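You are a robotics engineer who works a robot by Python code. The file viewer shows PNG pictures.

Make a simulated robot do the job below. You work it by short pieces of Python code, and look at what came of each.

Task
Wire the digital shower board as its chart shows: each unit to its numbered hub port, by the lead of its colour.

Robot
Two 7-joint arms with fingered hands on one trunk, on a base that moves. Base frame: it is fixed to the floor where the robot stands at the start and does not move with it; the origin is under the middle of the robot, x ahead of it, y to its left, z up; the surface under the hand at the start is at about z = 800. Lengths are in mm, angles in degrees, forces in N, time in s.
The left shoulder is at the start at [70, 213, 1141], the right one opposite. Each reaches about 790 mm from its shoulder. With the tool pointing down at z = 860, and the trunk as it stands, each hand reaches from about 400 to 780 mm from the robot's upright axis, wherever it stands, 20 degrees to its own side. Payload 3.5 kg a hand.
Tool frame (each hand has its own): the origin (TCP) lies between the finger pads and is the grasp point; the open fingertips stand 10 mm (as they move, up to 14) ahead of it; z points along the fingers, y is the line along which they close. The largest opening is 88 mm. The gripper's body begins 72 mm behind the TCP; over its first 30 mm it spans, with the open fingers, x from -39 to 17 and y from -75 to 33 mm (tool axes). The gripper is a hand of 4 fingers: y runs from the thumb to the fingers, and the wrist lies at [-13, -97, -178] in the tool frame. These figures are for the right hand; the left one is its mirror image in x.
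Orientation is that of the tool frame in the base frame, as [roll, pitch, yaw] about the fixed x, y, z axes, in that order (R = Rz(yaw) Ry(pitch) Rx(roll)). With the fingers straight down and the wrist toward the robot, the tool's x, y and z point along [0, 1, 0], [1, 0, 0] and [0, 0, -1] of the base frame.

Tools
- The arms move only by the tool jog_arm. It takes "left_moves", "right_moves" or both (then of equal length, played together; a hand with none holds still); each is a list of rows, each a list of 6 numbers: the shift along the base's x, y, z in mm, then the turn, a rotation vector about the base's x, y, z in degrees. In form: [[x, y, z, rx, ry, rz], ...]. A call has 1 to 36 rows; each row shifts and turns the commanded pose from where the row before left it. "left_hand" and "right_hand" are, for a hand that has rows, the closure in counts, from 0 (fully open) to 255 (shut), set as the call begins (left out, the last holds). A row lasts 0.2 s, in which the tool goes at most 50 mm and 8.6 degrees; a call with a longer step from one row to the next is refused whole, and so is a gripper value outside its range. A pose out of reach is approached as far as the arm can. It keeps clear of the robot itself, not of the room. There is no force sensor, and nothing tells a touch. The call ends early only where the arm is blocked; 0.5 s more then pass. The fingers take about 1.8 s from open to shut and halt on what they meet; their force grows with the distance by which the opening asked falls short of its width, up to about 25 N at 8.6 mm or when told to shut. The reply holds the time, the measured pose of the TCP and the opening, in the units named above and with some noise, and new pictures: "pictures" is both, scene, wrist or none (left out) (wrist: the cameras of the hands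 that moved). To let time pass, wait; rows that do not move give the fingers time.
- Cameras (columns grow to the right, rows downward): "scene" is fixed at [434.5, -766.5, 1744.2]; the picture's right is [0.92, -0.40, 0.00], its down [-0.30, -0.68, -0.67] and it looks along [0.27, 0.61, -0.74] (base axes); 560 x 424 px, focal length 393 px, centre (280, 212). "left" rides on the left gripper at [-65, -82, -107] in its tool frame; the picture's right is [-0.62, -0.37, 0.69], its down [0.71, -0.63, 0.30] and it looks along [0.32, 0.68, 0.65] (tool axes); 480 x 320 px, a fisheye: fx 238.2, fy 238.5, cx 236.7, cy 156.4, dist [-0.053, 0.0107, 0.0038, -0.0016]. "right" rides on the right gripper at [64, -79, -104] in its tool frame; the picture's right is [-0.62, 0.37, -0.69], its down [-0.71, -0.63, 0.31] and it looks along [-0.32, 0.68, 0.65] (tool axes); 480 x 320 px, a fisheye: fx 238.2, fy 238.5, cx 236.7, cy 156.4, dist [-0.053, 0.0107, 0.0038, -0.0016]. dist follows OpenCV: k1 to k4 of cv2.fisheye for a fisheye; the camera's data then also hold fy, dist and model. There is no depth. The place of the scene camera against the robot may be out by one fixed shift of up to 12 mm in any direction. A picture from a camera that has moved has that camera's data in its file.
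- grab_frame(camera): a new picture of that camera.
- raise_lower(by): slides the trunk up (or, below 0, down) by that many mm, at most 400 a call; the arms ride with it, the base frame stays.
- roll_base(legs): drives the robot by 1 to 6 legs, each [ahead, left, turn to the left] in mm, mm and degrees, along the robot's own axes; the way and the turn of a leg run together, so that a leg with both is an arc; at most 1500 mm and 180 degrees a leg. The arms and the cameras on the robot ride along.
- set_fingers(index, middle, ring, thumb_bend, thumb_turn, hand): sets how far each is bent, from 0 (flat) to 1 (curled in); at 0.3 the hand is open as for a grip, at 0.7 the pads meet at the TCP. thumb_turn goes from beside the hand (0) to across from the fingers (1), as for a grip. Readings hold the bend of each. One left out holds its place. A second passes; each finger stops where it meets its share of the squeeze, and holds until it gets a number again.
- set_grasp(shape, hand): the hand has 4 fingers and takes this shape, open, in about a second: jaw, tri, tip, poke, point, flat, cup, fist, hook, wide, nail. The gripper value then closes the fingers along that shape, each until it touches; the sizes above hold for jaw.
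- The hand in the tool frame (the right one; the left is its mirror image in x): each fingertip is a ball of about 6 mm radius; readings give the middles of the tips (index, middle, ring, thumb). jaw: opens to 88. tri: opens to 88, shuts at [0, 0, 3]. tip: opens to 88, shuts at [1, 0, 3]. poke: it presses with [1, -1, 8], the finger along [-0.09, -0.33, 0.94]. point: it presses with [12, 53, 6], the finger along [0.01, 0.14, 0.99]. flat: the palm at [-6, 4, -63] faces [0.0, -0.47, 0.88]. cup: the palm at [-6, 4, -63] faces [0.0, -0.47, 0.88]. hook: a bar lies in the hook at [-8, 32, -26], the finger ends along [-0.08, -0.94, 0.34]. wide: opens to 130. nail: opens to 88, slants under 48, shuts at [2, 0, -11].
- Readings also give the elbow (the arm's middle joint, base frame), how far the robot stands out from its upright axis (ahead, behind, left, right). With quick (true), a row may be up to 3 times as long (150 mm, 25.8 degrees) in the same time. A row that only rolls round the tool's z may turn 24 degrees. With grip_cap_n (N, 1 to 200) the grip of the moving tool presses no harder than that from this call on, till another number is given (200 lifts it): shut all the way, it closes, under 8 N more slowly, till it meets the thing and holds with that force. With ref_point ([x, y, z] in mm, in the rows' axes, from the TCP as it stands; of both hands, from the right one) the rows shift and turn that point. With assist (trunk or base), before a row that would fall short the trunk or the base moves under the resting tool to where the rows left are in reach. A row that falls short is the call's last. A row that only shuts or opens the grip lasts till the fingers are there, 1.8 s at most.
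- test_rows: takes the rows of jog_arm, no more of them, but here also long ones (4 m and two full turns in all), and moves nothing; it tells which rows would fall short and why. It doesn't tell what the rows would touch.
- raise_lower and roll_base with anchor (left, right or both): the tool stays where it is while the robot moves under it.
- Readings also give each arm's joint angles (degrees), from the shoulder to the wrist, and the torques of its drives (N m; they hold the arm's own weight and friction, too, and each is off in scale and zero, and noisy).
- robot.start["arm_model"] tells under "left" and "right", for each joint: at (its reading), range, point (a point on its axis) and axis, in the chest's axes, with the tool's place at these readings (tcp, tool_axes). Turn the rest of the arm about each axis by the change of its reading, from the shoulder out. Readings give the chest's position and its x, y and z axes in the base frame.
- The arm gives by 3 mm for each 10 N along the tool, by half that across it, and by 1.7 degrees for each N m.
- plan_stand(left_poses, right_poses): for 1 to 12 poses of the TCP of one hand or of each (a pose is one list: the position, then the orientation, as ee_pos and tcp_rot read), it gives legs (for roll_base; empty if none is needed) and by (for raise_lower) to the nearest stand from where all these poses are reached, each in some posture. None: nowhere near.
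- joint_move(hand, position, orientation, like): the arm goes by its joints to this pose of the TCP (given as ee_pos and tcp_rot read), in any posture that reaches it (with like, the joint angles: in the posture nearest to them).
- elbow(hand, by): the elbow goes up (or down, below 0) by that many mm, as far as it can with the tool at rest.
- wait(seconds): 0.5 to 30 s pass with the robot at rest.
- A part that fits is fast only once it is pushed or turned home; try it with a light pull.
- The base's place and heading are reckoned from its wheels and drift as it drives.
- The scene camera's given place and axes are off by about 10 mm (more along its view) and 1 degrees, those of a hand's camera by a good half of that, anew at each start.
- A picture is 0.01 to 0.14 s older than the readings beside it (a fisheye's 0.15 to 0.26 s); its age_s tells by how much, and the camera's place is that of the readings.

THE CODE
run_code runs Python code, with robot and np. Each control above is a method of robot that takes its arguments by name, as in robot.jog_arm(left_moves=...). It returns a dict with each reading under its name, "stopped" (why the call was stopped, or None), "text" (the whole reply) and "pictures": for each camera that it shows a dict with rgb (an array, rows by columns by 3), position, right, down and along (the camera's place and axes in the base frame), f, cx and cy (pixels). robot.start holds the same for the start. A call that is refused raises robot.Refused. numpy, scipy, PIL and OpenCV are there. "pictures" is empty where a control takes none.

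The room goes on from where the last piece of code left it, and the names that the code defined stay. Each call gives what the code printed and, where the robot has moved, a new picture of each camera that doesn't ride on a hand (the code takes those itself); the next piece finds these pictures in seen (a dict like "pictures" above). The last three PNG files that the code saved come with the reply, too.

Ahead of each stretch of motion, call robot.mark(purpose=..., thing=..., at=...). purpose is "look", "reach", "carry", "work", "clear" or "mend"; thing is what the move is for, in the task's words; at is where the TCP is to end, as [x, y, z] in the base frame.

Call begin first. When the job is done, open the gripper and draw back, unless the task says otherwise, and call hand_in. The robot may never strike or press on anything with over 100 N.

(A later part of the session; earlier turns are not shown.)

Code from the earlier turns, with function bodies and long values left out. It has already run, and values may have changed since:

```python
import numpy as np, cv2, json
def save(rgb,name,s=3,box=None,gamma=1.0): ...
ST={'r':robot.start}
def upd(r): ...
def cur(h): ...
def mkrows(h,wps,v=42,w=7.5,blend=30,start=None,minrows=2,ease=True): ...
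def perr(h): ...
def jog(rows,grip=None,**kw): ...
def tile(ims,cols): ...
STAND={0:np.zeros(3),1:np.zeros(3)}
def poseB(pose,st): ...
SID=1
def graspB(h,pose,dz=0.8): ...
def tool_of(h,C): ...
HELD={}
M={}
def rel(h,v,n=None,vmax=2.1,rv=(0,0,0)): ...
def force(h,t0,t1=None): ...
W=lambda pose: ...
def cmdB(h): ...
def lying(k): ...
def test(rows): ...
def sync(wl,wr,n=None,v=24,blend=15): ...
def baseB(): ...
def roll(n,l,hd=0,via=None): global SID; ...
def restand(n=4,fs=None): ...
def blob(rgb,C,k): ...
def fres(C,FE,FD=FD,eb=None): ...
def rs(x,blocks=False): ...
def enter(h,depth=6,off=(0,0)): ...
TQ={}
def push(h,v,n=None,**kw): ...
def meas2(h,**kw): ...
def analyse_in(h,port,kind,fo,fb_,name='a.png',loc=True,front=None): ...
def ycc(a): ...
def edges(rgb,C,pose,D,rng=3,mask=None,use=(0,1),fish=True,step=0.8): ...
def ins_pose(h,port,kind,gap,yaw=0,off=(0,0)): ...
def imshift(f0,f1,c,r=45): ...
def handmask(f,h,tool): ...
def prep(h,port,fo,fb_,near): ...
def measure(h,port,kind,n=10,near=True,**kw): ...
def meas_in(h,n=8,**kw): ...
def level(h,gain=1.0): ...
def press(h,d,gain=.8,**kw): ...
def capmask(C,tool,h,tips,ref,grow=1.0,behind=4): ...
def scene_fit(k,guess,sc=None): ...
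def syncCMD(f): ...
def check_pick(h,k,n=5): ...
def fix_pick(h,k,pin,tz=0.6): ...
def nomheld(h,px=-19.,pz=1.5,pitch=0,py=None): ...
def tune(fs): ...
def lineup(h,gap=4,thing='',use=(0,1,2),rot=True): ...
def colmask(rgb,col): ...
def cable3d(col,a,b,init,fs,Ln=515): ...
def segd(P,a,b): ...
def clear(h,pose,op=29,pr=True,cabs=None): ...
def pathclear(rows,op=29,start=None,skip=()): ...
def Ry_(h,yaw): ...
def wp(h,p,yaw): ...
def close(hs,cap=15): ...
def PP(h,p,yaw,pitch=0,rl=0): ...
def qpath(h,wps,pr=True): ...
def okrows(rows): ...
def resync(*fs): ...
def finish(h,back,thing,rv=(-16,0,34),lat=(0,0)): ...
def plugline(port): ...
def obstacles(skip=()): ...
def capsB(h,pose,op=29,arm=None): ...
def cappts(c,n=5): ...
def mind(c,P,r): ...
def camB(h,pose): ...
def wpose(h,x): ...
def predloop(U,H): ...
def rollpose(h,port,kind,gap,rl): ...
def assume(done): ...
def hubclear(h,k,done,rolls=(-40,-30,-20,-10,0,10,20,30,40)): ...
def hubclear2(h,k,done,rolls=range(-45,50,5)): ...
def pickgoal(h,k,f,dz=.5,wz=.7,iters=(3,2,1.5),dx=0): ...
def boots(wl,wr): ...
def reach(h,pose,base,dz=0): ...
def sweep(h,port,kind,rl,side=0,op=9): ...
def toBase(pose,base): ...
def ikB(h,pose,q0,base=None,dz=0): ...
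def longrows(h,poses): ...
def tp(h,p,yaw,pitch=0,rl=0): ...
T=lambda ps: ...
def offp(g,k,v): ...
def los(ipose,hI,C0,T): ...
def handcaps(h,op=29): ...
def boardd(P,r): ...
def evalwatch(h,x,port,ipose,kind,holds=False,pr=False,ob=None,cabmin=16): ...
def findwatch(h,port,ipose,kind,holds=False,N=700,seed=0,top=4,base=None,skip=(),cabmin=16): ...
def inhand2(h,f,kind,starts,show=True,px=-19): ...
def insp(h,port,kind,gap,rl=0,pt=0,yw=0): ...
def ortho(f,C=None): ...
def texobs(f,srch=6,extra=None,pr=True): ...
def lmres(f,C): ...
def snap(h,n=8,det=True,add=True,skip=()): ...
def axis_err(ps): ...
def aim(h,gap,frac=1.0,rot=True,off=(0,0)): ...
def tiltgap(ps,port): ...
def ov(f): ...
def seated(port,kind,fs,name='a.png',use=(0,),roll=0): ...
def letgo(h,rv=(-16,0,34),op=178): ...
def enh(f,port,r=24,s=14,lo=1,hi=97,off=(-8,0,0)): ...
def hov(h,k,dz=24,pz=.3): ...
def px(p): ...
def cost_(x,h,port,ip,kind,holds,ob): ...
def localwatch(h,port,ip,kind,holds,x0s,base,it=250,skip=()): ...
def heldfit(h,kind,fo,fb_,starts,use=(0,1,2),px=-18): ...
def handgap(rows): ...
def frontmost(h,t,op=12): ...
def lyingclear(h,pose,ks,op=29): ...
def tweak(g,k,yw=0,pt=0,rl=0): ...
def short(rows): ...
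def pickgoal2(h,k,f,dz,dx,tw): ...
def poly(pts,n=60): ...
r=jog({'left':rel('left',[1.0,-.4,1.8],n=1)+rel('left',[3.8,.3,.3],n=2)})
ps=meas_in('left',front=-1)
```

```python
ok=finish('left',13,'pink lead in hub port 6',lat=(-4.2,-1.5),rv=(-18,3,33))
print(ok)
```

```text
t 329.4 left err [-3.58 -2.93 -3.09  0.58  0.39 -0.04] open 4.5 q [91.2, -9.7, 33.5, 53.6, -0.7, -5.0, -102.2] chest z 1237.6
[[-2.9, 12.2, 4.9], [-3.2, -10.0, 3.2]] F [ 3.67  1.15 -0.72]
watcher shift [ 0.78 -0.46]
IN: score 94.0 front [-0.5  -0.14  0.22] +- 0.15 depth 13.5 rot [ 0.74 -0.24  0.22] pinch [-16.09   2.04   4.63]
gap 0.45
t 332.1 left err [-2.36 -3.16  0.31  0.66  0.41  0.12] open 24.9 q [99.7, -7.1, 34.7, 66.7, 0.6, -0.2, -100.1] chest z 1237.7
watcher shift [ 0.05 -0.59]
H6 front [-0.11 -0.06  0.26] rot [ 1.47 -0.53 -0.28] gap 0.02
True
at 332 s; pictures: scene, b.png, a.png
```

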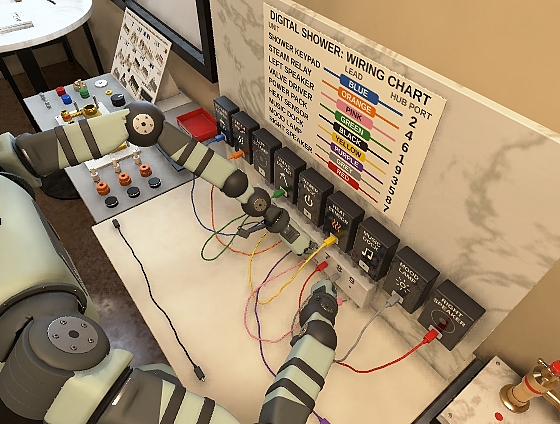

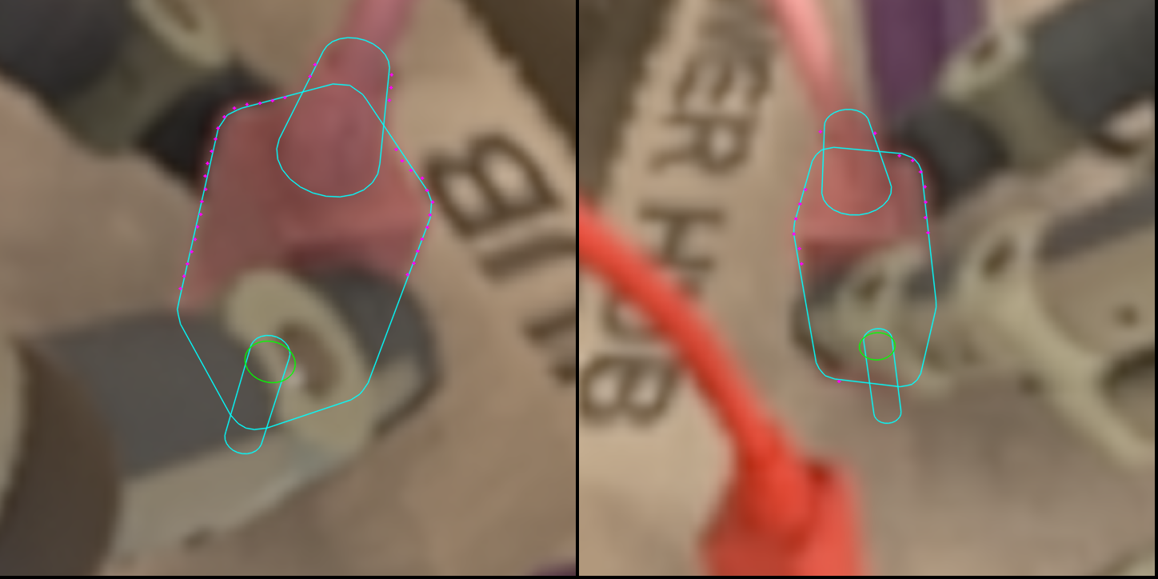

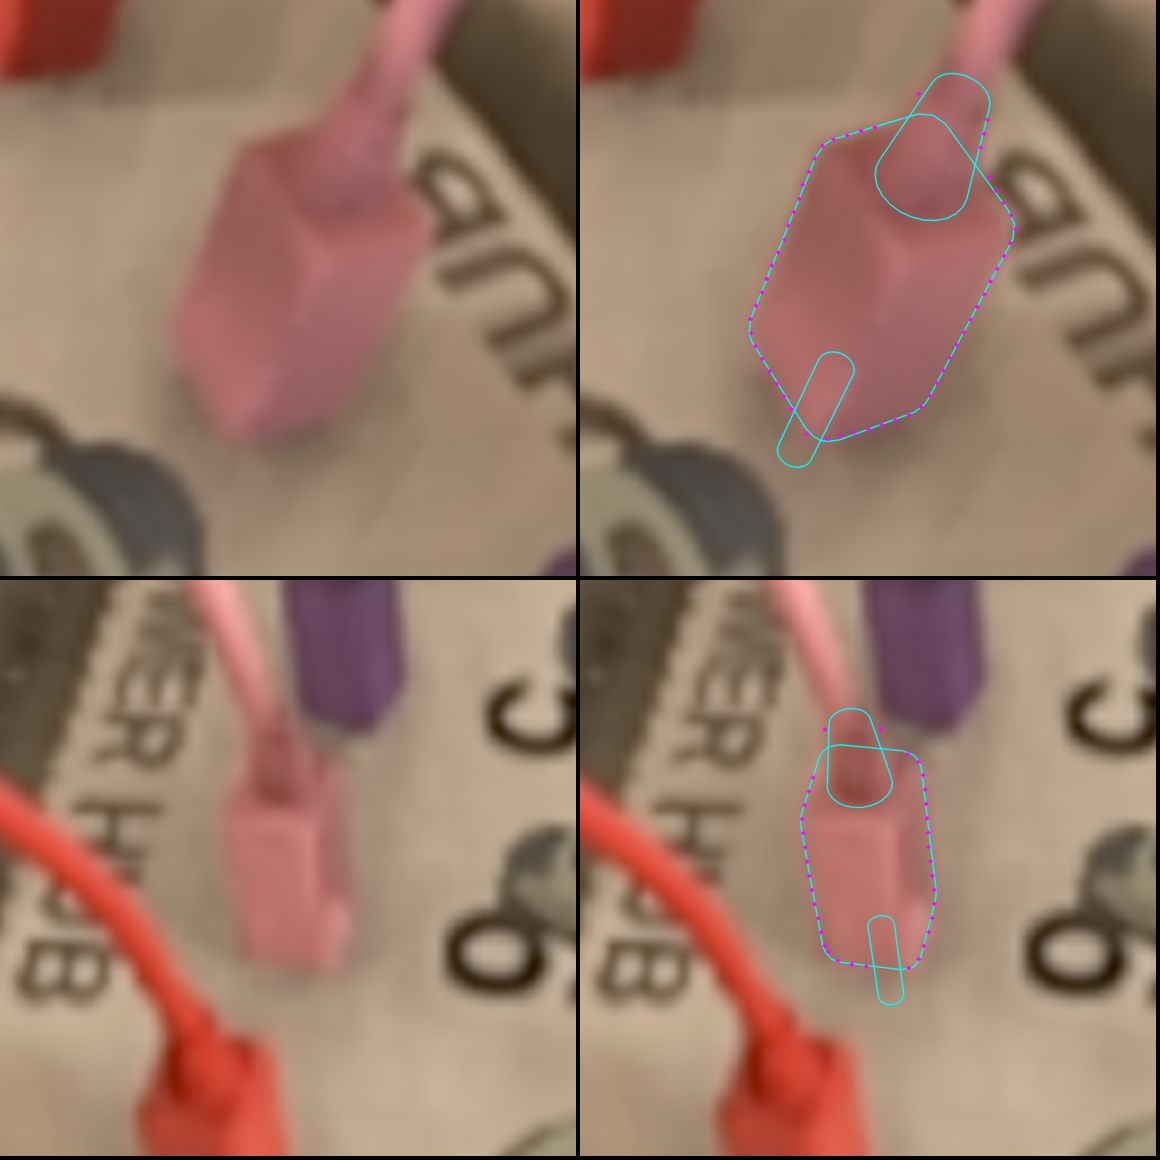

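```python
fo,fb_=M['last'];syncCMD(fo);syncCMD(fb_)
hr=inhand2('right',fb_,'jack',[[0,-3,0],[0,-8,5],[0,0,-6]],show=False,px=-19)
ip=ins_pose('right','U3','jack',4)
xs=localwatch('left','U3',ip,'jack',False,[[-40,320,1028,4,4,1],[-45,340,1035,10,0,0]],(-700,170),it=150)
def B_(h,p,yaw,pitch=0,rl=0): return poseB(PP(h,p,yaw,pitch,rl),SID)
def vtest(h,posesB,base,first=None):
    ws=([first] if first else [])+[toBase(p,base) for p in posesB]
    t=robot.test_rows(**{h+'_moves':longrows(h,ws)})['text']
    s=[l[l.find('row'):][:130] for l in t.split('\n') if 'short' in l];return s or 'ok'
gL,gR=graspB('left',lying('blackL')),graspB('right',lying('blackR'))
up=lambda g,z:(g[0]+[0,0,z],g[1])
fL=PP('left',(-160,30,1000),0,0,10);fR=PP('right',(-190,-170,990),-10,0,-8)
for base in [(-700,170),(-715,170),(-700,150),(-730,165)]:
    print(base,'L',vtest('left',[wpose('left',xs[0]),B_('left',(-200,400,1000),30,0,10),B_('left',(-330,440,900),75,0,8),up(gL,24),up(gL,-2)],base,fL),
      'R',vtest('right',[ins_pose('right','U3','jack',-25),B_('right',(-200,60,1010),-20,0,-8),B_('right',(-340,-90,900),-70,0,-8),up(gR,24),up(gR,-2)],base,fR))
```

```text
[0, -3, 0] 54.0 pinch [-17.09   2.25   0.85] rot [-0.48 -5.51 -2.45]
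[0, -8, 5] 53.0 pinch [-17.34   2.04   0.98] rot [-0.08 -5.46 -2.41]
[0, 0, -6] 55.0 pinch [-17.03   2.45   0.75] rot [-0.54 -5.79 -3.44]
[ -38.  317. 1029.   14.    1.    2.] cost 6.3 dist 250 az 43 el 21 | cable 21 hand 32 board 25 table 219 | img 45 los cable 53 tip 6 front 2 own 28
    margin 37
[ -39.  318. 1023.   14.   -2.   -2.] cost 6.3 dist 250 az 43 el 16 | cable 17 hand 34 board 26 table 215 | img 48 los cable 47 tip 8 front 2 own 29
    margin 40
(-700, 170) L ['row 5, 6 (row 5: joint 2, 5 at its end (1 is at the shoulder); short by 12.0 mm and 2.0 degrees; another posture of the arm reache'] R ['row 2, 3, 5, 6 (row 2: the arm would meet the other arm; short by 191.0 mm and 7.0 degrees; another posture of the arm reaches the']
(-715, 170) L ok R ['row 2, 3, 6 (row 2: the arm would meet the other arm; short by 198.0 mm and 7.0 degrees; another posture of the arm reaches the la']
(-700, 150) L ["row 6 (row 6: the arm would meet the robot's body; short by 26.0 mm and 1.0 degrees; another posture of the arm reaches the last p"] R ['row 2, 3, 5, 6 (row 2: the arm would meet the other arm; short by 209.0 mm and 7.0 degrees; another posture of the arm reaches the']
(-730, 165) L ok R ['row 2, 3 (row 2: the arm would meet the other arm; short by 211.0 mm and 7.0 degrees; another posture of the arm reaches the last ']
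at 332 s; pictures: scene
```

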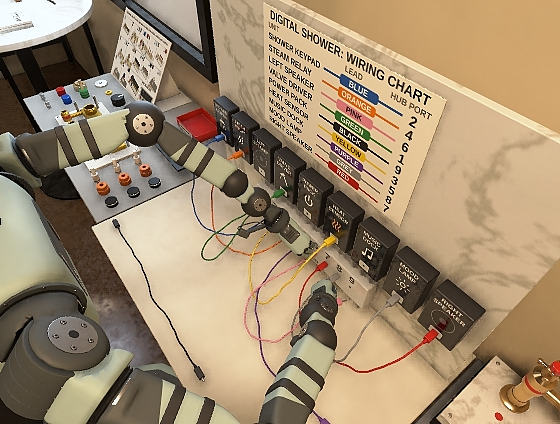

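```python
def vtest2(pl,pr,base,firsts=((),())):
    wl=list(firsts[0])+[toBase(p,base) for p in pl];wr=list(firsts[1])+[toBase(p,base) for p in pr]
    t=robot.test_rows(left_moves=longrows('left',wl),right_moves=longrows('right',wr))['text']
    s=[l[:5]+l[l.find('row'):][:110] for l in t.split('\n') if 'short' in l];return s or 'ok'
fLs=[PP('left',(-110,-10,960),0,0,10),PP('left',(-150,190,1030),10,0,10)];fRs=[PP('right',(-160,-200,930),-20,0,-4),PP('right',(-190,-130,1010),-10,0,-8)]
for base in [(-705,170),(-715,170),(-725,170),(-735,170),(-715,185),(-725,150)]:
    print(base,vtest2([wpose('left',xs[1]),B_('left',(-200,400,1000),30,0,10),B_('left',(-330,440,900),75,0,8),up(gL,24),up(gL,-2)],
      [ins_pose('right','U3','jack',-28),B_('right',(-200,60,1010),-20,0,-8),B_('right',(-340,-90,900),-70,0,-8),up(gR,24),up(gR,-2)],base,(fLs,fRs)))
```

```text
(-705, 170) ['left row 6, 7 (row 6: joint 2, 5 at its end (1 is at the shoulder); short by 6.0 mm and 1.0 degrees; another postur', 'rightrow 6, 7 (row 6: joint 2, 5 at its end (1 is at the shoulder); short by 29.0 mm and 7.0 degrees; another postu']
(-715, 170) ["rightrow 7 (row 7: the arm would meet the robot's body; short by 28.0 mm and 0.0 degrees; another posture of the ar"]
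(-725, 170) ok
(-735, 170) ok
(-715, 185) ok
(-725, 150) ok
at 332 s; pictures: scene
```

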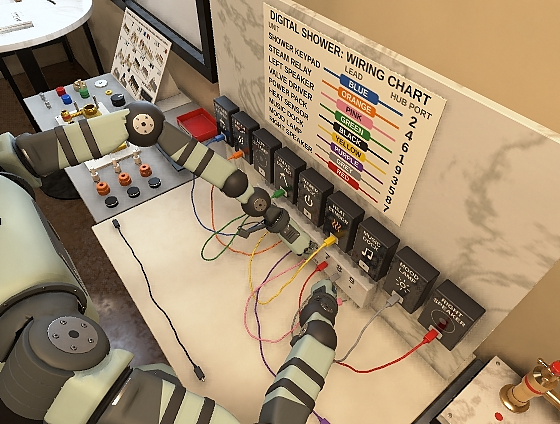

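```python
HELD['left']=nomheld('left',-19,1.7,pitch=-3)
wl=[PP('left',(-85,-25,955),0,0,8),PP('left',(-105,60,1025),4,0,8),PP('left',(-85,195,1045),10,0,4)]
wr=[W(wpose('right',[-125,-195,915,-22,2,0])),W(wpose('right',[-170,-180,975,-15,0,-4])),PP('right',(-125,-105,1025),-4,0,-4)]
rows=sync(wl,wr,v=36,blend=22);test(rows);pathclear(rows,29);handgap(rows)
```

```text
11 rows: ['every row is in reach']
  left cables {'yellow': (0, (20, 6, [-62.0, -101.0, 984.0]))} max n -40 min z 908
  right cables {'grey': (0, (22, 1, [-62.0, -135.0, 867.0]))} max n -59 min z 867
  hand gap 66
at 332 s; pictures: scene
```

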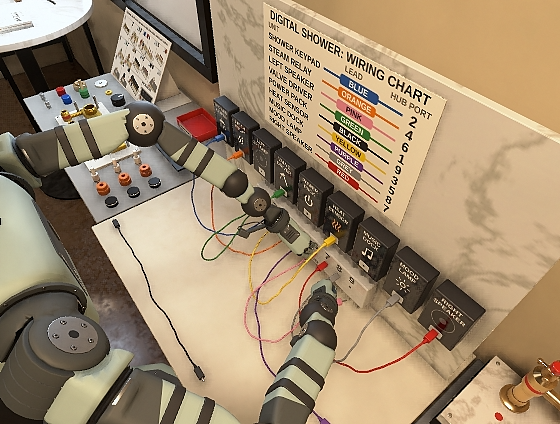

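```python
robot.mark(purpose='carry',thing='pink lead to the left speaker',at=[float(v) for v in W(ins_pose('right','U3','jack',13))[0]])
r=jog(rows,grip_cap_n=12)
print(r['right_fingertips'][::3])
r=roll(-730,165,0)
fs=restand(5)
for f in fs: syncCMD(f)
print(cmdB('left')[0],cmdB('right')[0])
save(tile([f['rgb'].astype(np.uint8) for f in fs],2),'b.png',1.3)
hr=inhand2('right',fs[1],'jack',[[0,-3,0],[0,-8,5],[0,-12,-6]],show=True,px=-19)
```

```text
t 335.4 left err [ 2.78 -2.73 -1.09 -0.07  0.51 -0.32] open 24.9 q [135.5, 30.6, 24.1, 114.3, 2.5, 4.4, -107.5] chest z 1241.2
t 335.4 right err [-0.66 -1.91  1.55 -0.14  0.18 -0.05] open 4.9 q [67.0, 56.8, 121.2, 119.9, 60.4, 13.6, -136.4] chest z 1241.2
[[0.8, 11.0, 5.6], [0.3, -12.2, 3.3]]
t 337.4 legs [[-82.7 116.4  -0.1]] base [-725.76  159.53   -0.18] [ 2.45 -0.92 -2.19 -0.24  0.24 -0.09] [ 0.26 -1.58  1.95 -0.05  0.2   0.01]
stand [-1.97  0.62  0.38] from [-0.91 -5.86  0.45] res 1.3 [['D1', 'D2', 'D3', 'D4', 'U5', 'D7', 'D8', 'H9', 'D9'], ['D4', 'D5', 'U5', 'D6']] base [-726.62  166.85   -0.25]
[-183.57  305.67 1048.27] [-225.93   12.07 1031.02]
[0, -3, 0] 53.0 pinch [-19.25   0.81   0.05] rot [ -6.35 -10.55  -7.12]
[0, -8, 5] 53.0 pinch [-19.27   0.79   0.07] rot [ -6.21 -10.51  -6.96]
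[0, -12, -6] 54.0 pinch [-19.08   1.2   -0.16] rot [ -7.32 -12.12  -8.77]
at 338 s; pictures: scene, b.png, a.png
```

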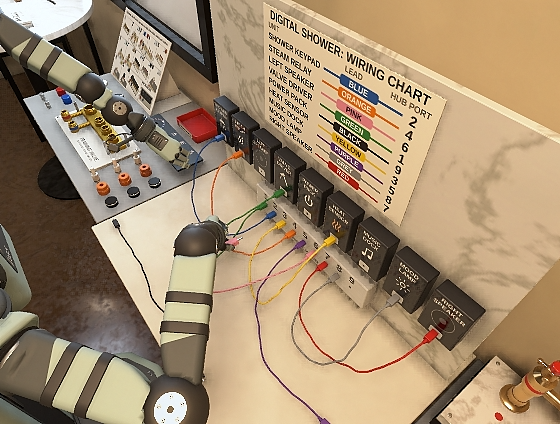

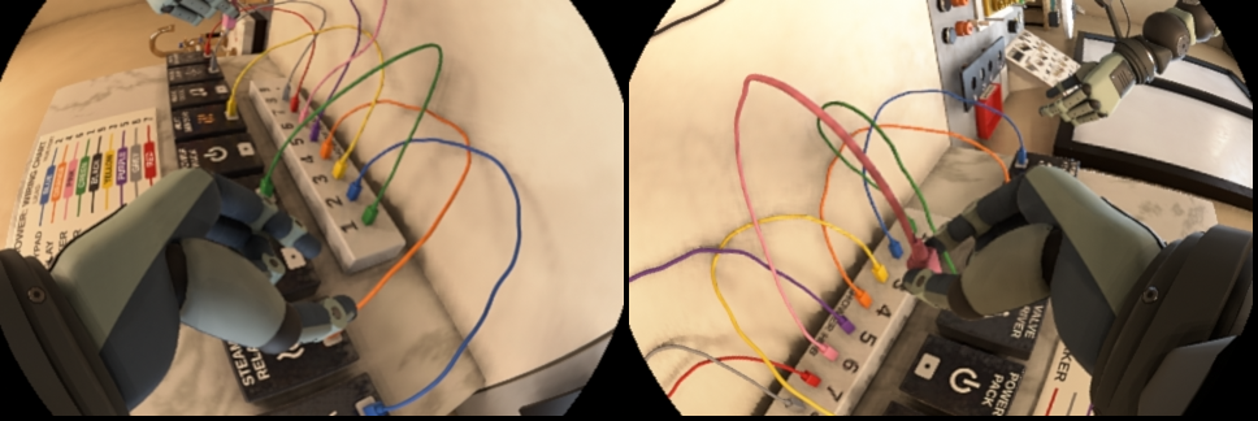

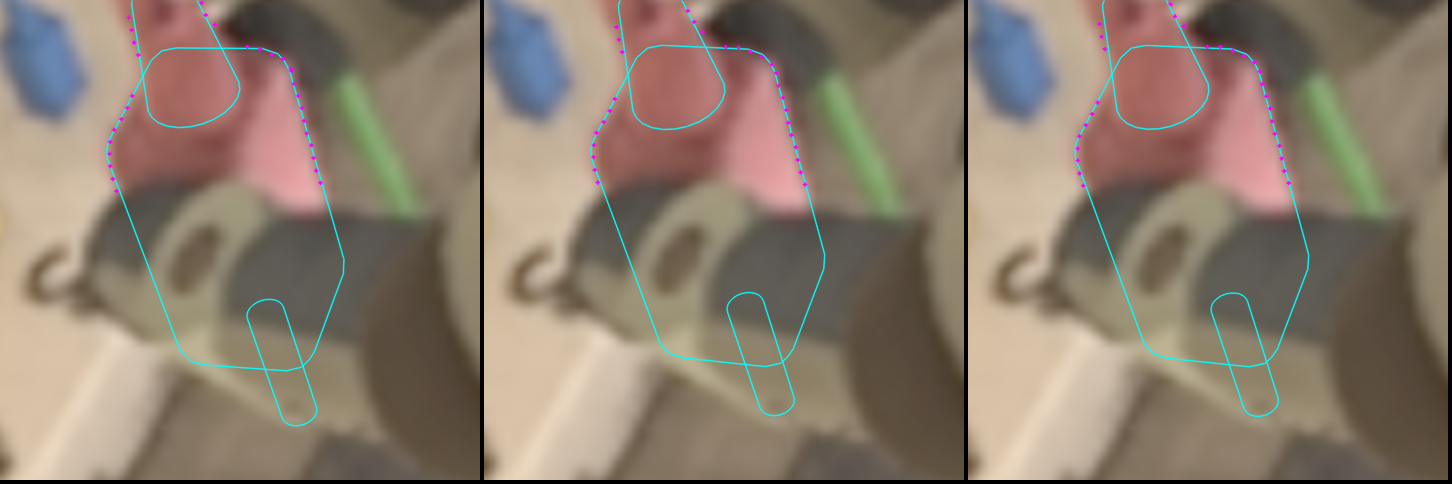

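```python
HELD['right']=nomheld('right',-19.3,1.0,pitch=-9)
pi=ins_pose('right','U3','jack',14);gi=W(pi)
xw=[-39,320,1024,14,-2,-2];evalwatch('left',xw,'U3',ins_pose('right','U3','jack',4),'jack',pr=True)
wr=[PP('right',(-190,165,1035),0,0,0),W((pi[0]+[-45,2,18],pi[1])),gi]
wl=[W(wpose('left',[-125,330,1050,12,0,0])),W(wpose('left',[-65,323,1036,14,-2,-2])),W(wpose('left',xw))]
rows=sync(wl,wr,v=34,blend=22);ok=test(rows);pathclear(rows,25);g=handgap(rows)
if ok and g>20:
    robot.mark(purpose='carry',thing='pink lead to the left speaker',at=[float(v) for v in gi[0]])
    r=jog(rows);print(r['right_fingertips'][::3])
    o=measure('right','U3','jack',near=False,use=(0,1,2),starts=((0,0),(5,0),(-5,0),(0,5),(0,-5)))
```

```text
[ -39  320 1024   14   -2   -2] cost 6.5 dist 251 az 43 el 16 | cable 18 hand 35 board 26 table 216 | img 49 los cable 47 tip 7 front 2 own 30
12 rows: ['every row is in reach']
  left cables {'orange': (11, (24, 0, [-38.0, 300.0, 989.0]))} max n -26 min z 1014
  right cables {} max n -36 min z 982
  hand gap 37
t 340.4 left err [ 0.72 -0.13 -0.2  -0.05 -0.06 -0.21] open 24.9 q [114.6, 24.3, 28.2, 78.5, -7.5, -4.6, -107.4] chest z 1240.6
t 340.4 right err [ 0.49  0.91 -1.1  -0.   -0.   -0.05] open 6.7 q [83.2, 2.3, 101.4, 36.7, 49.5, -6.9, -158.6] chest z 1240.6
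[[0.4, 11.5, 3.7], [0.0, -12.5, 3.4]]
  start 0 0 score 105.6 [-12.27   0.39  -0.72] [-5.44 -1.01 -2.04]
  start 5 0 score 107.6 [-12.25   0.29  -0.64] [-5.7  -1.12 -2.21]
  start -5 0 score 108.1 [-12.26   0.26  -0.62] [-5.69 -1.16 -2.26]
  start 0 5 score 107.6 [-12.25   0.59  -0.98] [-5.26 -0.64 -1.74]
  start 0 -5 score 105.2 [-12.28   0.41  -0.83] [-5.29 -0.86 -2.  ]
cams [-0.01 -0.59  0.58 -0.1  -0.26  0.1 ] 2 88 [-0.81 -0.45  0.05 -0.14  0.02  0.02] 6 235
change [ 1.09  1.31 -0.83 -5.6  -0.89 -2.3 ] score 108.0 | TIP [-12.26   0.26  -0.62] front [-26.24   0.8   -0.93] rot [-5.69 -1.16 -2.26] pinch [-20.34  -0.67   1.81]
at 341 s; pictures: scene, a.png
```

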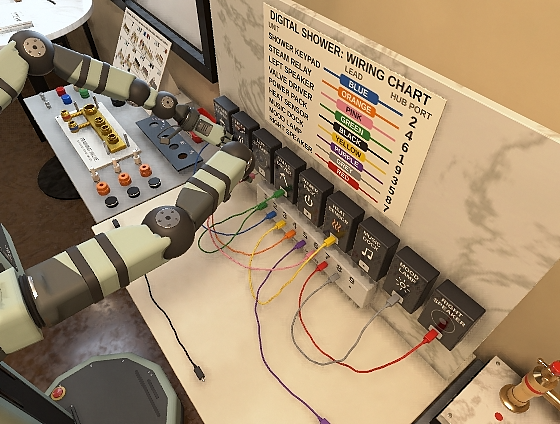

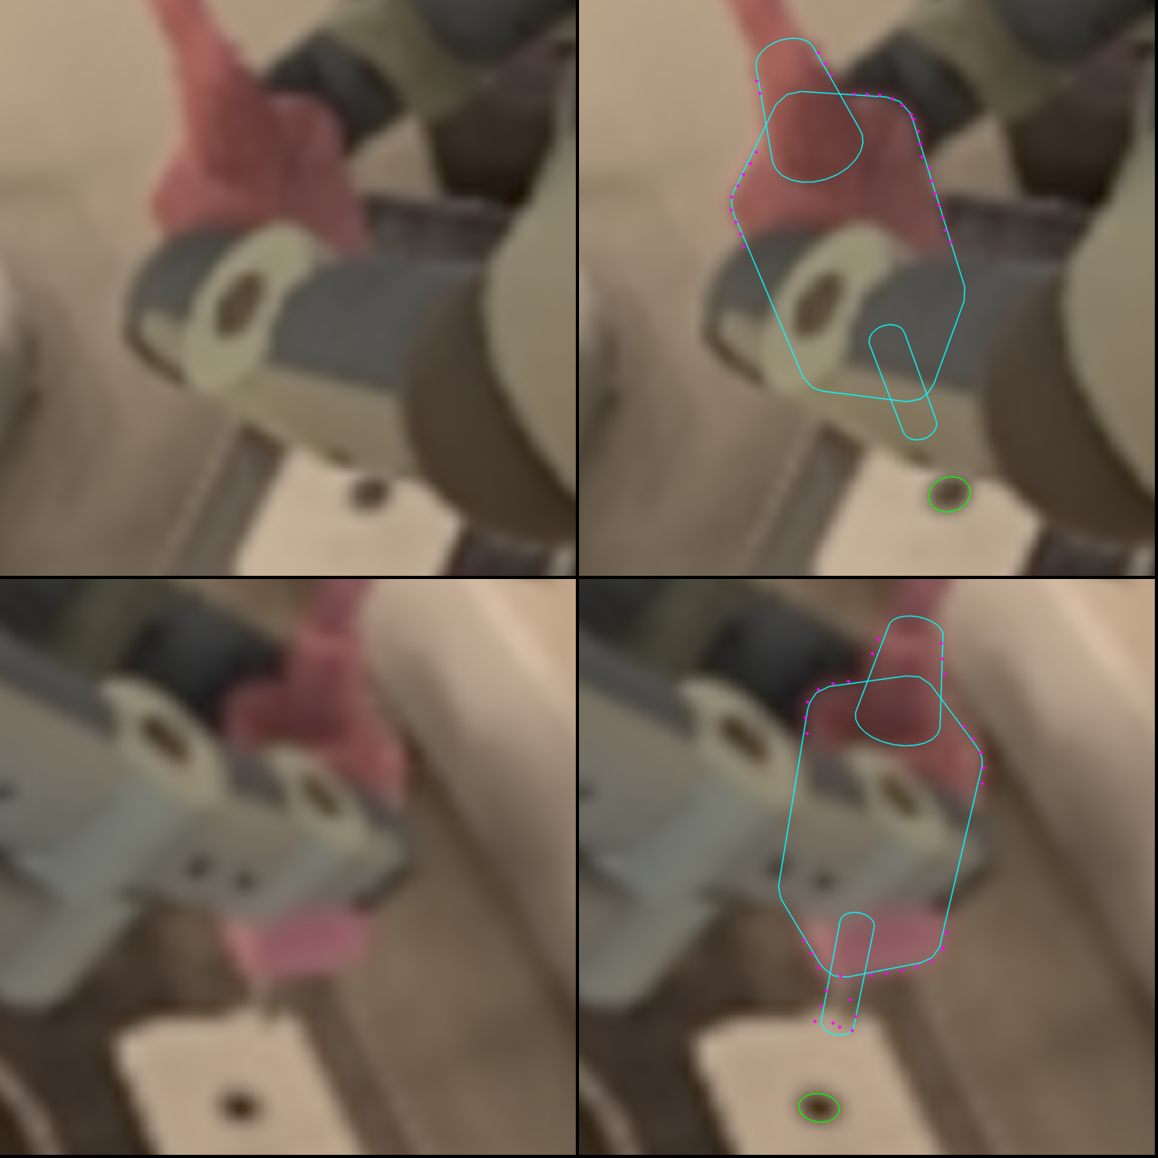

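```python
g=aim('right',4);r0=mkrows('right',[g],v=5,w=4)
for rv in (0,-4,-8):
    rows={'right':r0+rel('right',[11,0,0],n=4)+rel('right',[8,0,0],n=3,rv=(0,rv,0))+rel('right',[14,-3,0],n=5)}
    print(rv,short(rows))
print(ST['r']['trunk travel left (down, up)'])
```

```text
0 ['right hand would fall short: row 13, 14, 16 (row 13: the arm is stretched; short by 4.0 mm and 0.0 degrees; no clear posture reaches the last pose from here; it does with']
-4 []
-8 []
[-804.0, 36.0]
at 341 s; pictures: scene
```

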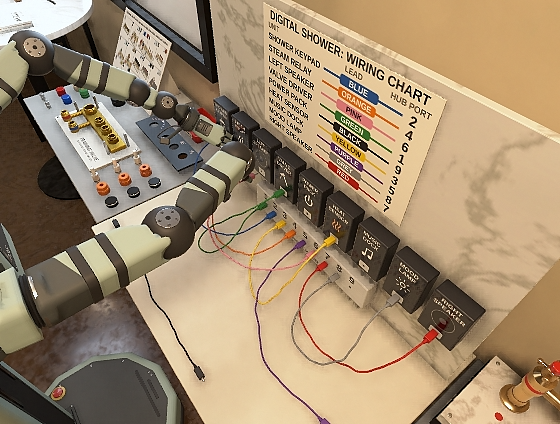

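```python
o=lineup('right',4,'pink lead into the left speaker')
```

```text
t 342.0 right err [ 0.49  2.24 -1.31  0.23  0.09 -0.3 ] open 8.3 q [87.7, -5.5, 86.1, 21.0, 45.7, -25.3, -154.5] chest z 1240.0
watcher shift [ 0.14 -0.11]
cams [ 0.57 -1.5   0.56 -0.12 -0.35  0.23] 2 83 [-2.08 -1.13 -0.67 -0.14 -0.09 -0.13] 7 220
change [-0.31  0.27 -0.05 -0.88  0.25  3.3 ] score 114.0 | TIP [-3.5   2.43 -0.61] front [-17.48   1.67  -0.48] rot [-6.37  0.38  3.15] pinch [-20.08  -0.88   1.84]
at 342 s; pictures: scene, a.png
```

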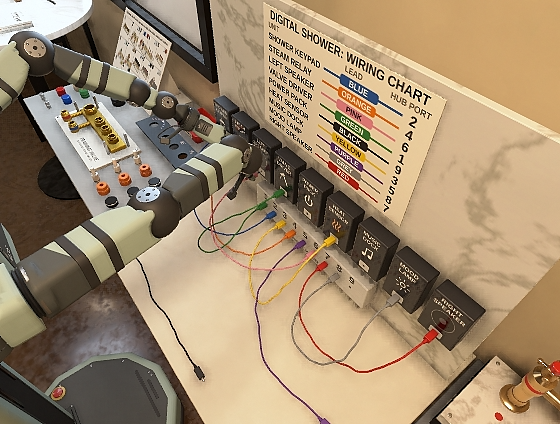

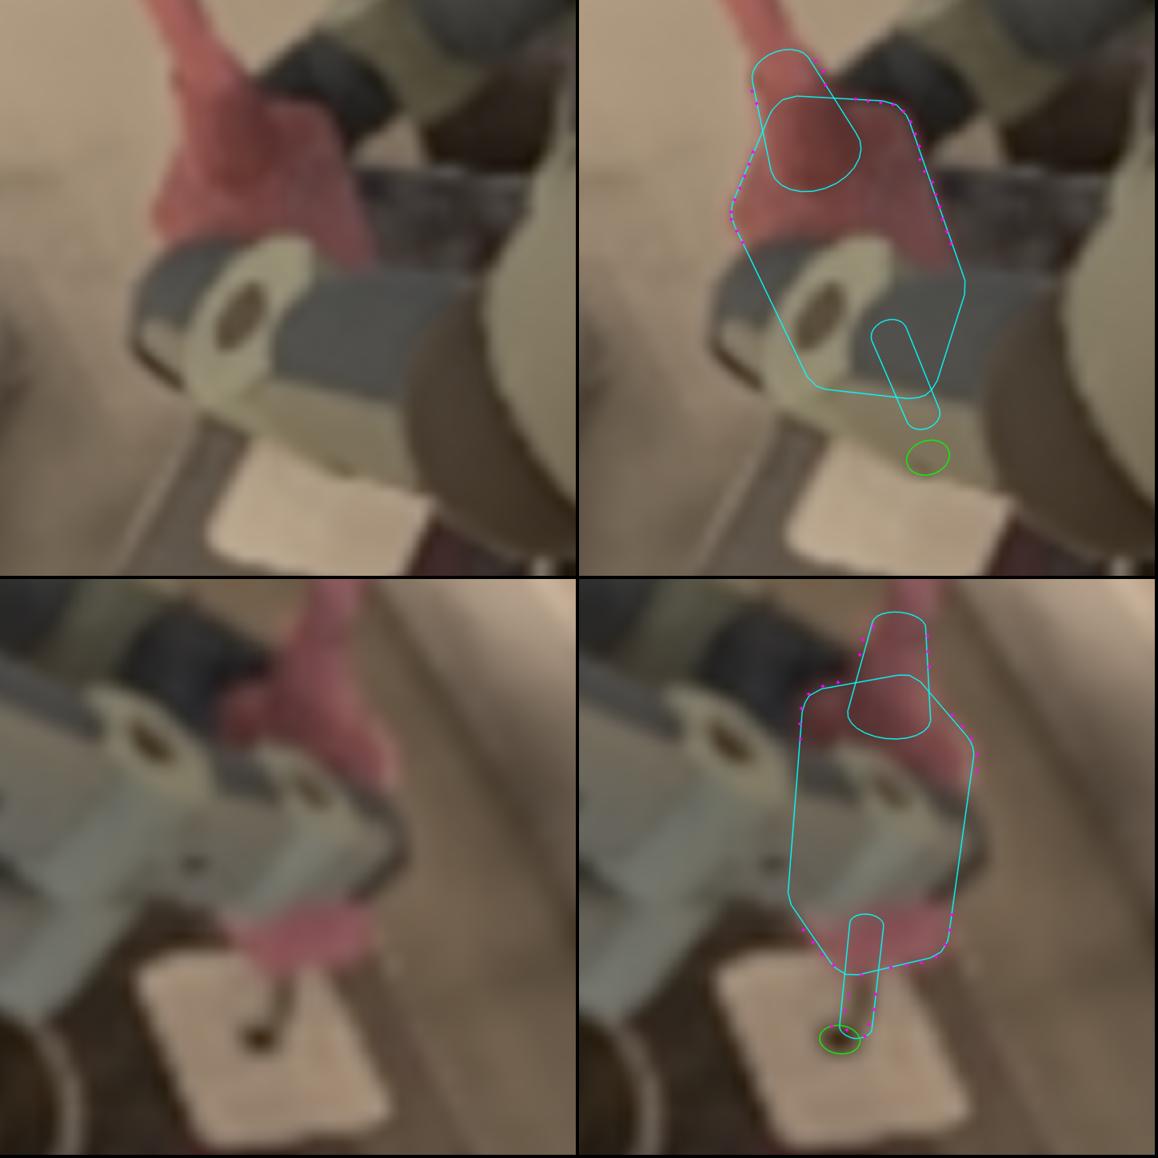

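```python
gL,gR=graspB('left',lying('blackL')),graspB('right',lying('blackR'))
fLs=[wp('left',(-120,340,1040),12)];fRs=[wp('right',(-130,170,1040),0)]
for base in [(-697,167),(-697,180),(-702,175)]:
  for tw in [(0,0,0),(5,2,4),(7,3,5)]:
    a=tweak(gL,'blackL',*tw);b=tweak(gR,'blackR',-tw[0],tw[1],-tw[2])
    print(base,tw,vtest2([B_('left',(-200,400,1000),30,0,10),B_('left',(-330,440,900),78,0,8),up(a,24),up(a,-2)],
      [B_('right',(-200,60,1010),-20,0,-8),B_('right',(-340,-90,900),-75,0,-8),up(b,24),up(b,-2)],base,(fLs,fRs)))
```

```text
(-697, 167) (0, 0, 0) ['left row 4, 5 (row 4: joint 2, 5 at its end (1 is at the shoulder); short by 17.0 mm and 2.0 degrees; another postu', "rightrow 4, 5 (row 4: the arm would meet the robot's body; short by 69.0 mm and 12.0 degrees; another posture of th"]
(-697, 167) (5, 2, 4) ok
(-697, 167) (7, 3, 5) ok
(-697, 180) (0, 0, 0) ['left row 4, 5 (row 4: joint 2, 5 at its end (1 is at the shoulder); short by 21.0 mm and 3.0 degrees; another postu', "rightrow 4, 5 (row 4: the arm would meet the robot's body; short by 65.0 mm and 11.0 degrees; another posture of th"]
(-697, 180) (5, 2, 4) ok
(-697, 180) (7, 3, 5) ok
(-702, 175) (0, 0, 0) ['left row 4, 5 (row 4: joint 2, 5 at its end (1 is at the shoulder); short by 11.0 mm and 2.0 degrees; another postu', "rightrow 4, 5 (row 4: the arm would meet the robot's body; short by 56.0 mm and 10.0 degrees; another posture of th"]
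(-702, 175) (5, 2, 4) ok
(-702, 175) (7, 3, 5) ok
at 342 s; pictures: scene
```

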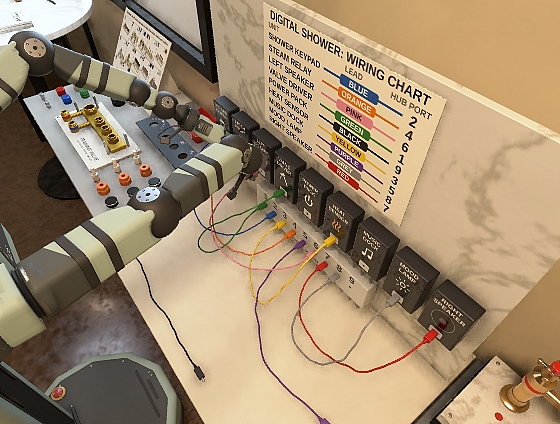

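```python
robot.mark(purpose='work',thing='pink lead into the left speaker: base forward for reach',at=[float(v) for v in cur('right')[0]])
r=upd(robot.roll_base(legs=[[30,10,0]],anchor='both'))
STAND[SID+1]=STAND[SID].copy();SID+=1
print(r['stopped'],r['t'],baseB(),perr('left'),perr('right'),r['right_joint angles'],r['right_fingertips'][::3])
fs=restand(5)
for f in fs: syncCMD(f)
o=measure('right','U3','jack',near=False,use=(0,1,2),starts=((0,0),(3,0),(-3,0),(0,3),(0,-3)))
```

```text
None 343.8 [-698.18  175.31   -0.35] [ 1.72 -1.93  0.4  -0.03  0.07 -0.05] [-1.81 -1.16 -0.21  0.23  0.09 -0.3 ] [83.2, 9.7, 99.3, 50.6, 49.7, -6.4, -152.6] [[1.3, 11.2, 3.7], [0.6, -10.5, 2.0]]
stand [-2.14 -0.   -0.  ] from [-1.97  0.62  0.38] res 0.9 [['D1', 'D2', 'D3', 'D5', 'U5', 'D6'], ['D1', 'D2']] base [-697.17  179.31   -0.73]
  start 0 0 score 106.5 [-5.67  1.09 -0.39] [-5.77  0.76  3.73]
  start 3 0 score 108.0 [-5.66  1.06 -0.37] [-5.83  0.71  3.67]
  start -3 0 score 107.8 [-5.66  1.07 -0.38] [-5.82  0.72  3.67]
  start 0 3 score 106.9 [-5.66  1.06 -0.39] [-5.89  0.74  3.67]
  start 0 -3 score 106.5 [-5.67  1.09 -0.39] [-5.76  0.76  3.74]
cams [ 0.79  0.47 -0.4  -0.17 -0.16  0.48] 2 85 [-3.44  1.38 -0.03 -0.12 -0.13  0.26] 7 216
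change [-0.55 -0.43  0.25  0.58  0.08  0.66] score 108.0 | TIP [-5.66  1.06 -0.37] front [-19.63   0.18  -0.15] rot [-5.83  0.71  3.67] pinch [-19.54  -0.42   1.59]
at 344 s; pictures: scene, a.png
```

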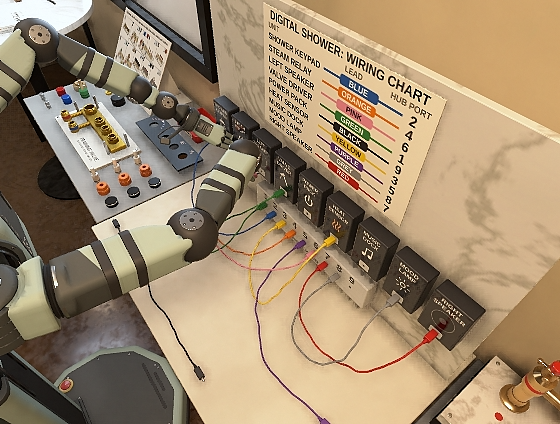

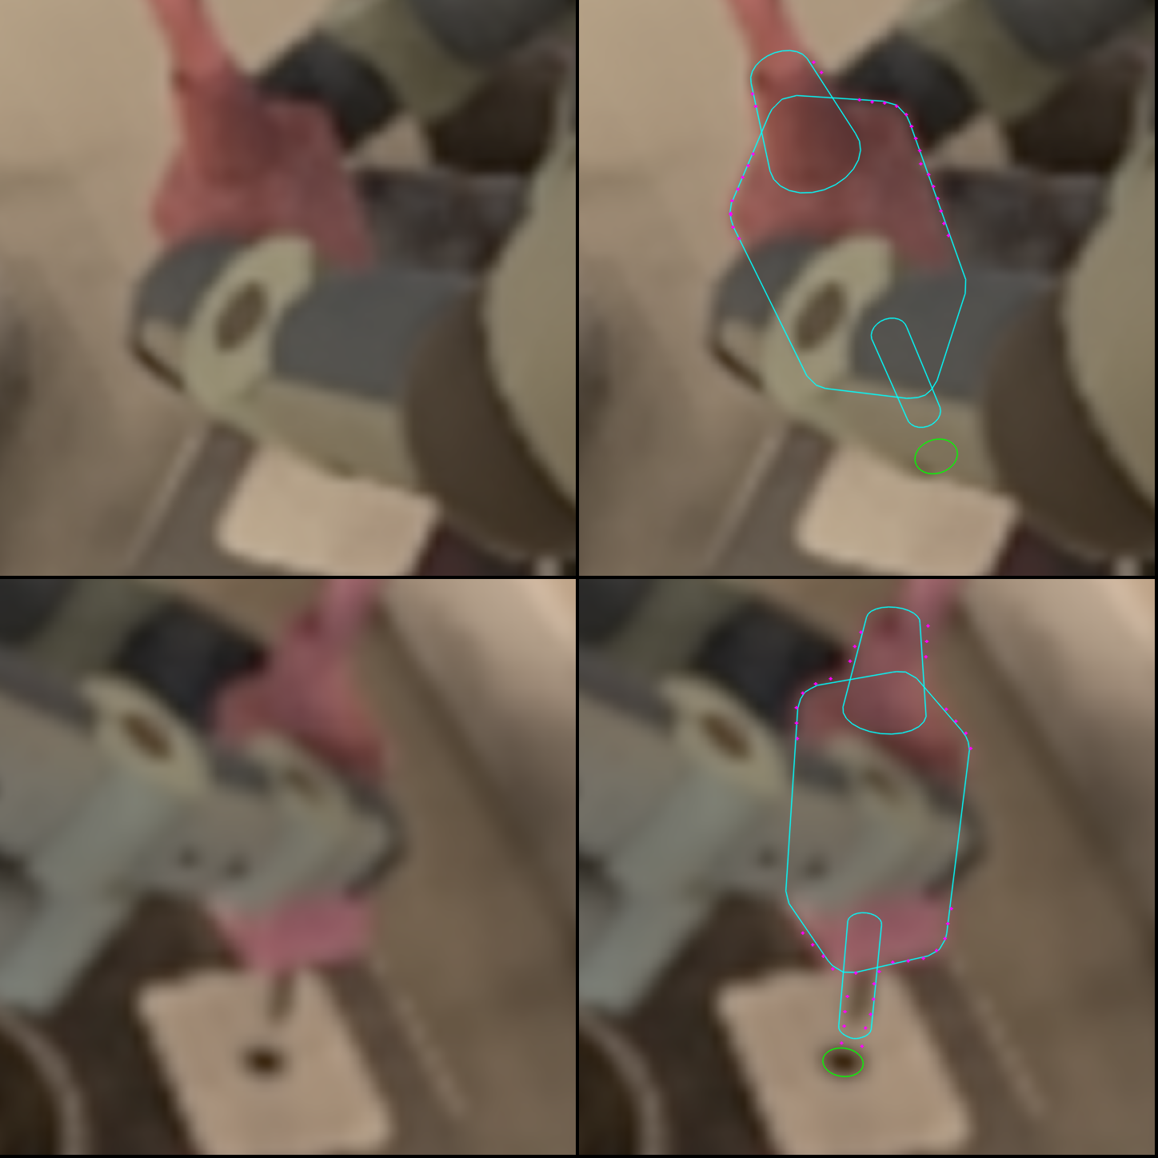

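```python
o=lineup('right',3.5,'pink lead into the left speaker')
```

```text
t 345.5 right err [-1.18 -0.43  0.66 -0.03 -0.03 -0.19] open 9.0 q [83.8, 11.3, 96.2, 55.5, 46.2, -3.1, -146.6] chest z 1240.0
watcher shift [-0.38 -0.34]
cams [ 0.6   0.1  -0.39 -0.19 -0.22  0.57] 2 78 [-2.22  1.36 -1.23 -0.13 -0.05  0.4 ] 8 225
change [ 0.13  0.53 -0.39  0.5   0.32 -1.84] score 110.0 | TIP [-3.79 -0.29 -0.24] front [-17.78   0.06  -0.25] rot [-5.52  0.04 -1.43] pinch [-19.65  -0.97   1.98]
at 346 s; pictures: scene, a.png
```

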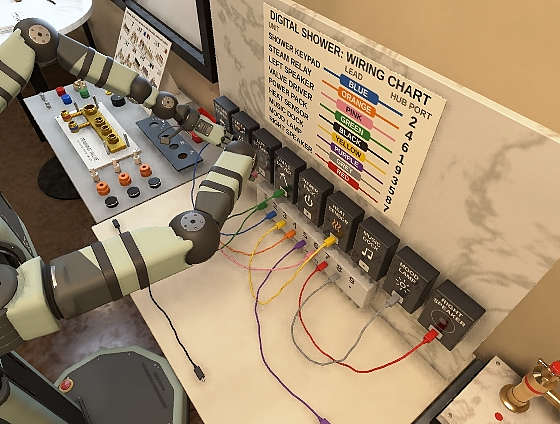

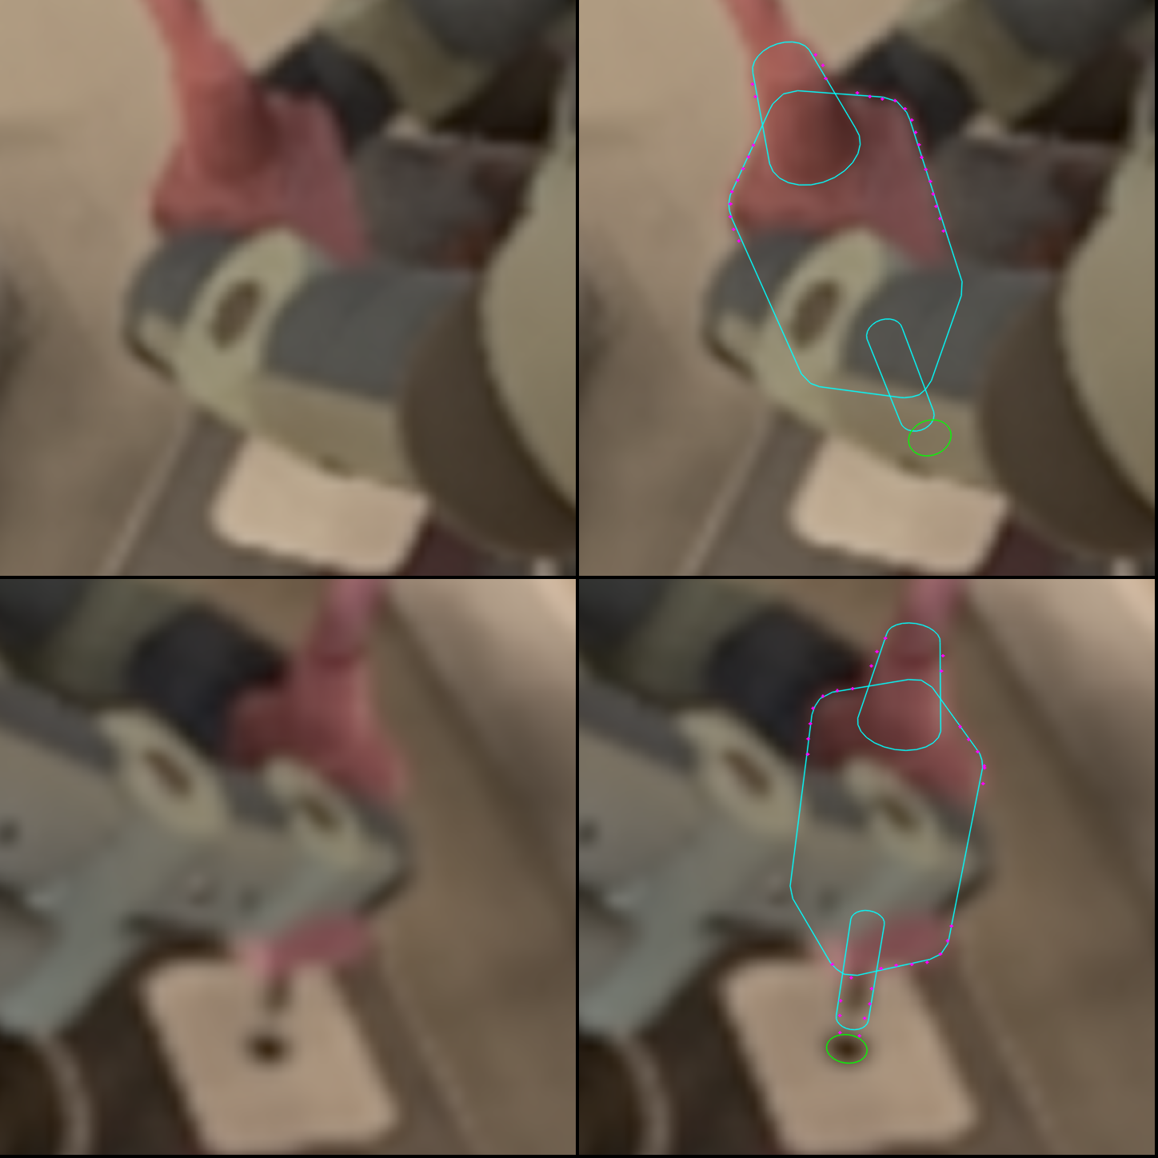

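```python
r=enter('right',7.5)
ps=meas_in('right');print(tiltgap(ps,'U3'),axis_err(ps),frontmost('right',tool_of('right',M['right']['fo']['C']))[0])
```

```text
t 347.0 right err [-3.23 -1.08  0.71 -0.13  0.05 -0.14] open 8.5 q [84.7, 8.7, 94.9, 49.7, 45.9, -6.4, -148.1] chest z 1238.8
[[-0.5, 11.0, 4.3], [0.6, -10.5, 2.0]] F [ 4.52 -0.12 -1.65]
watcher shift [-0.16 -0.3 ]
IN: score 92.0 front [-10.24   0.35   0.5 ] +- 0.11 depth 3.8 rot [-4.08  1.36 -0.88] pinch [-18.56  -0.65   1.98]
9.987495669231476 [ 1.32 -0.92] (np.float64(-17.3), 6, [-25.0, 219.0, 1034.0], 8.2)
at 347 s; pictures: scene, a.png
```

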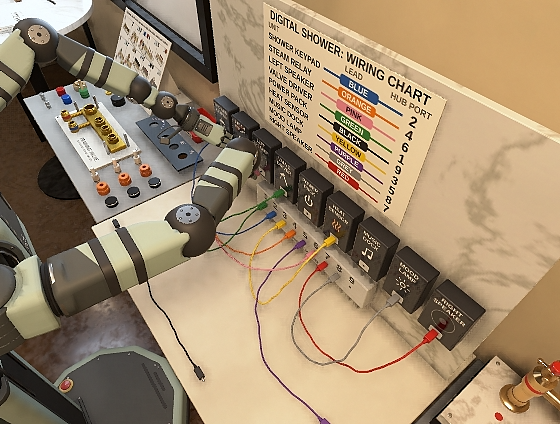

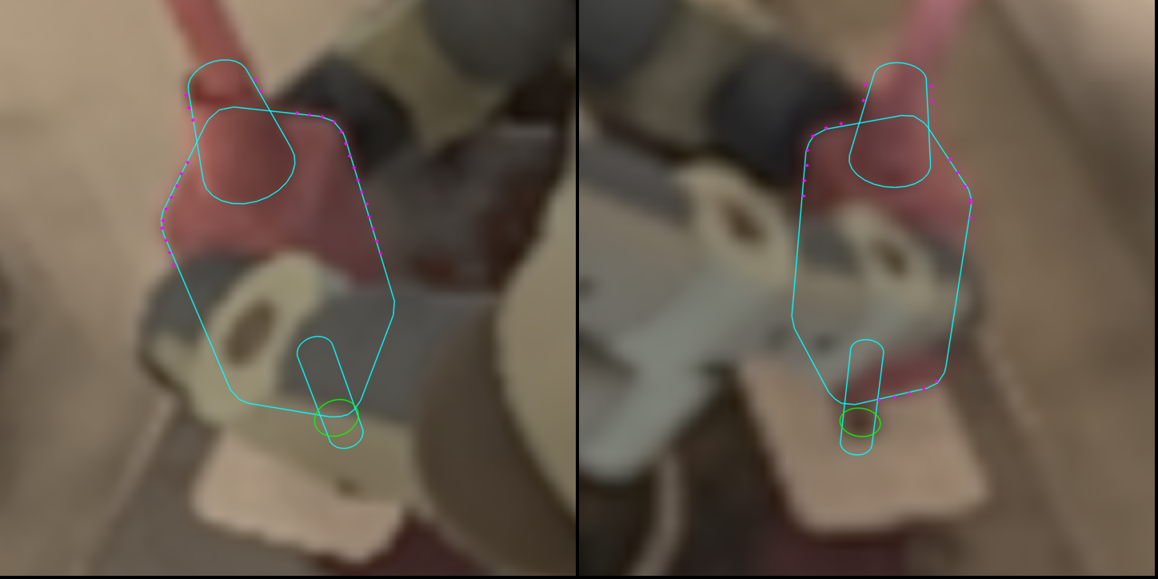

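```python
r=jog({'right':rel('right',[5,-.6,0],n=2)+rel('right',[7,-1.2,.2],n=3,rv=(0,-6,0))+rel('right',[6,-1,.6],n=3)},grip_cap_n=14);print(r['right_fingertips'][::3],force('right',TQ['right']))
ps=meas_in('right',front=-1.5);print(tiltgap(ps,'U3'),axis_err(ps),frontmost('right',tool_of('right',M['right']['fo']['C']))[0])
```

```text
t 348.9 right err [-9.1  -0.29  0.21  0.28  0.54 -0.  ] open 8.2 q [83.4, 10.1, 93.6, 51.9, 39.8, -4.0, -150.4] chest z 1239.5
[[0.9, 10.3, 3.7], [3.8, -10.9, 1.8]] [15.54 -0.43 -0.69]
watcher shift [-0.24 -0.13]
IN: score 80.0 front [-0.33  0.32  0.56] +- 0.12 depth 13.7 rot [-2.4  -0.97 -0.81] pinch [-16.46  -0.02   2.17]
0.1351696332359671 [-0.99 -0.79] (np.float64(-9.5), 6, [-18.0, 219.0, 1034.0], 8.2)
at 349 s; pictures: scene, a.png
```

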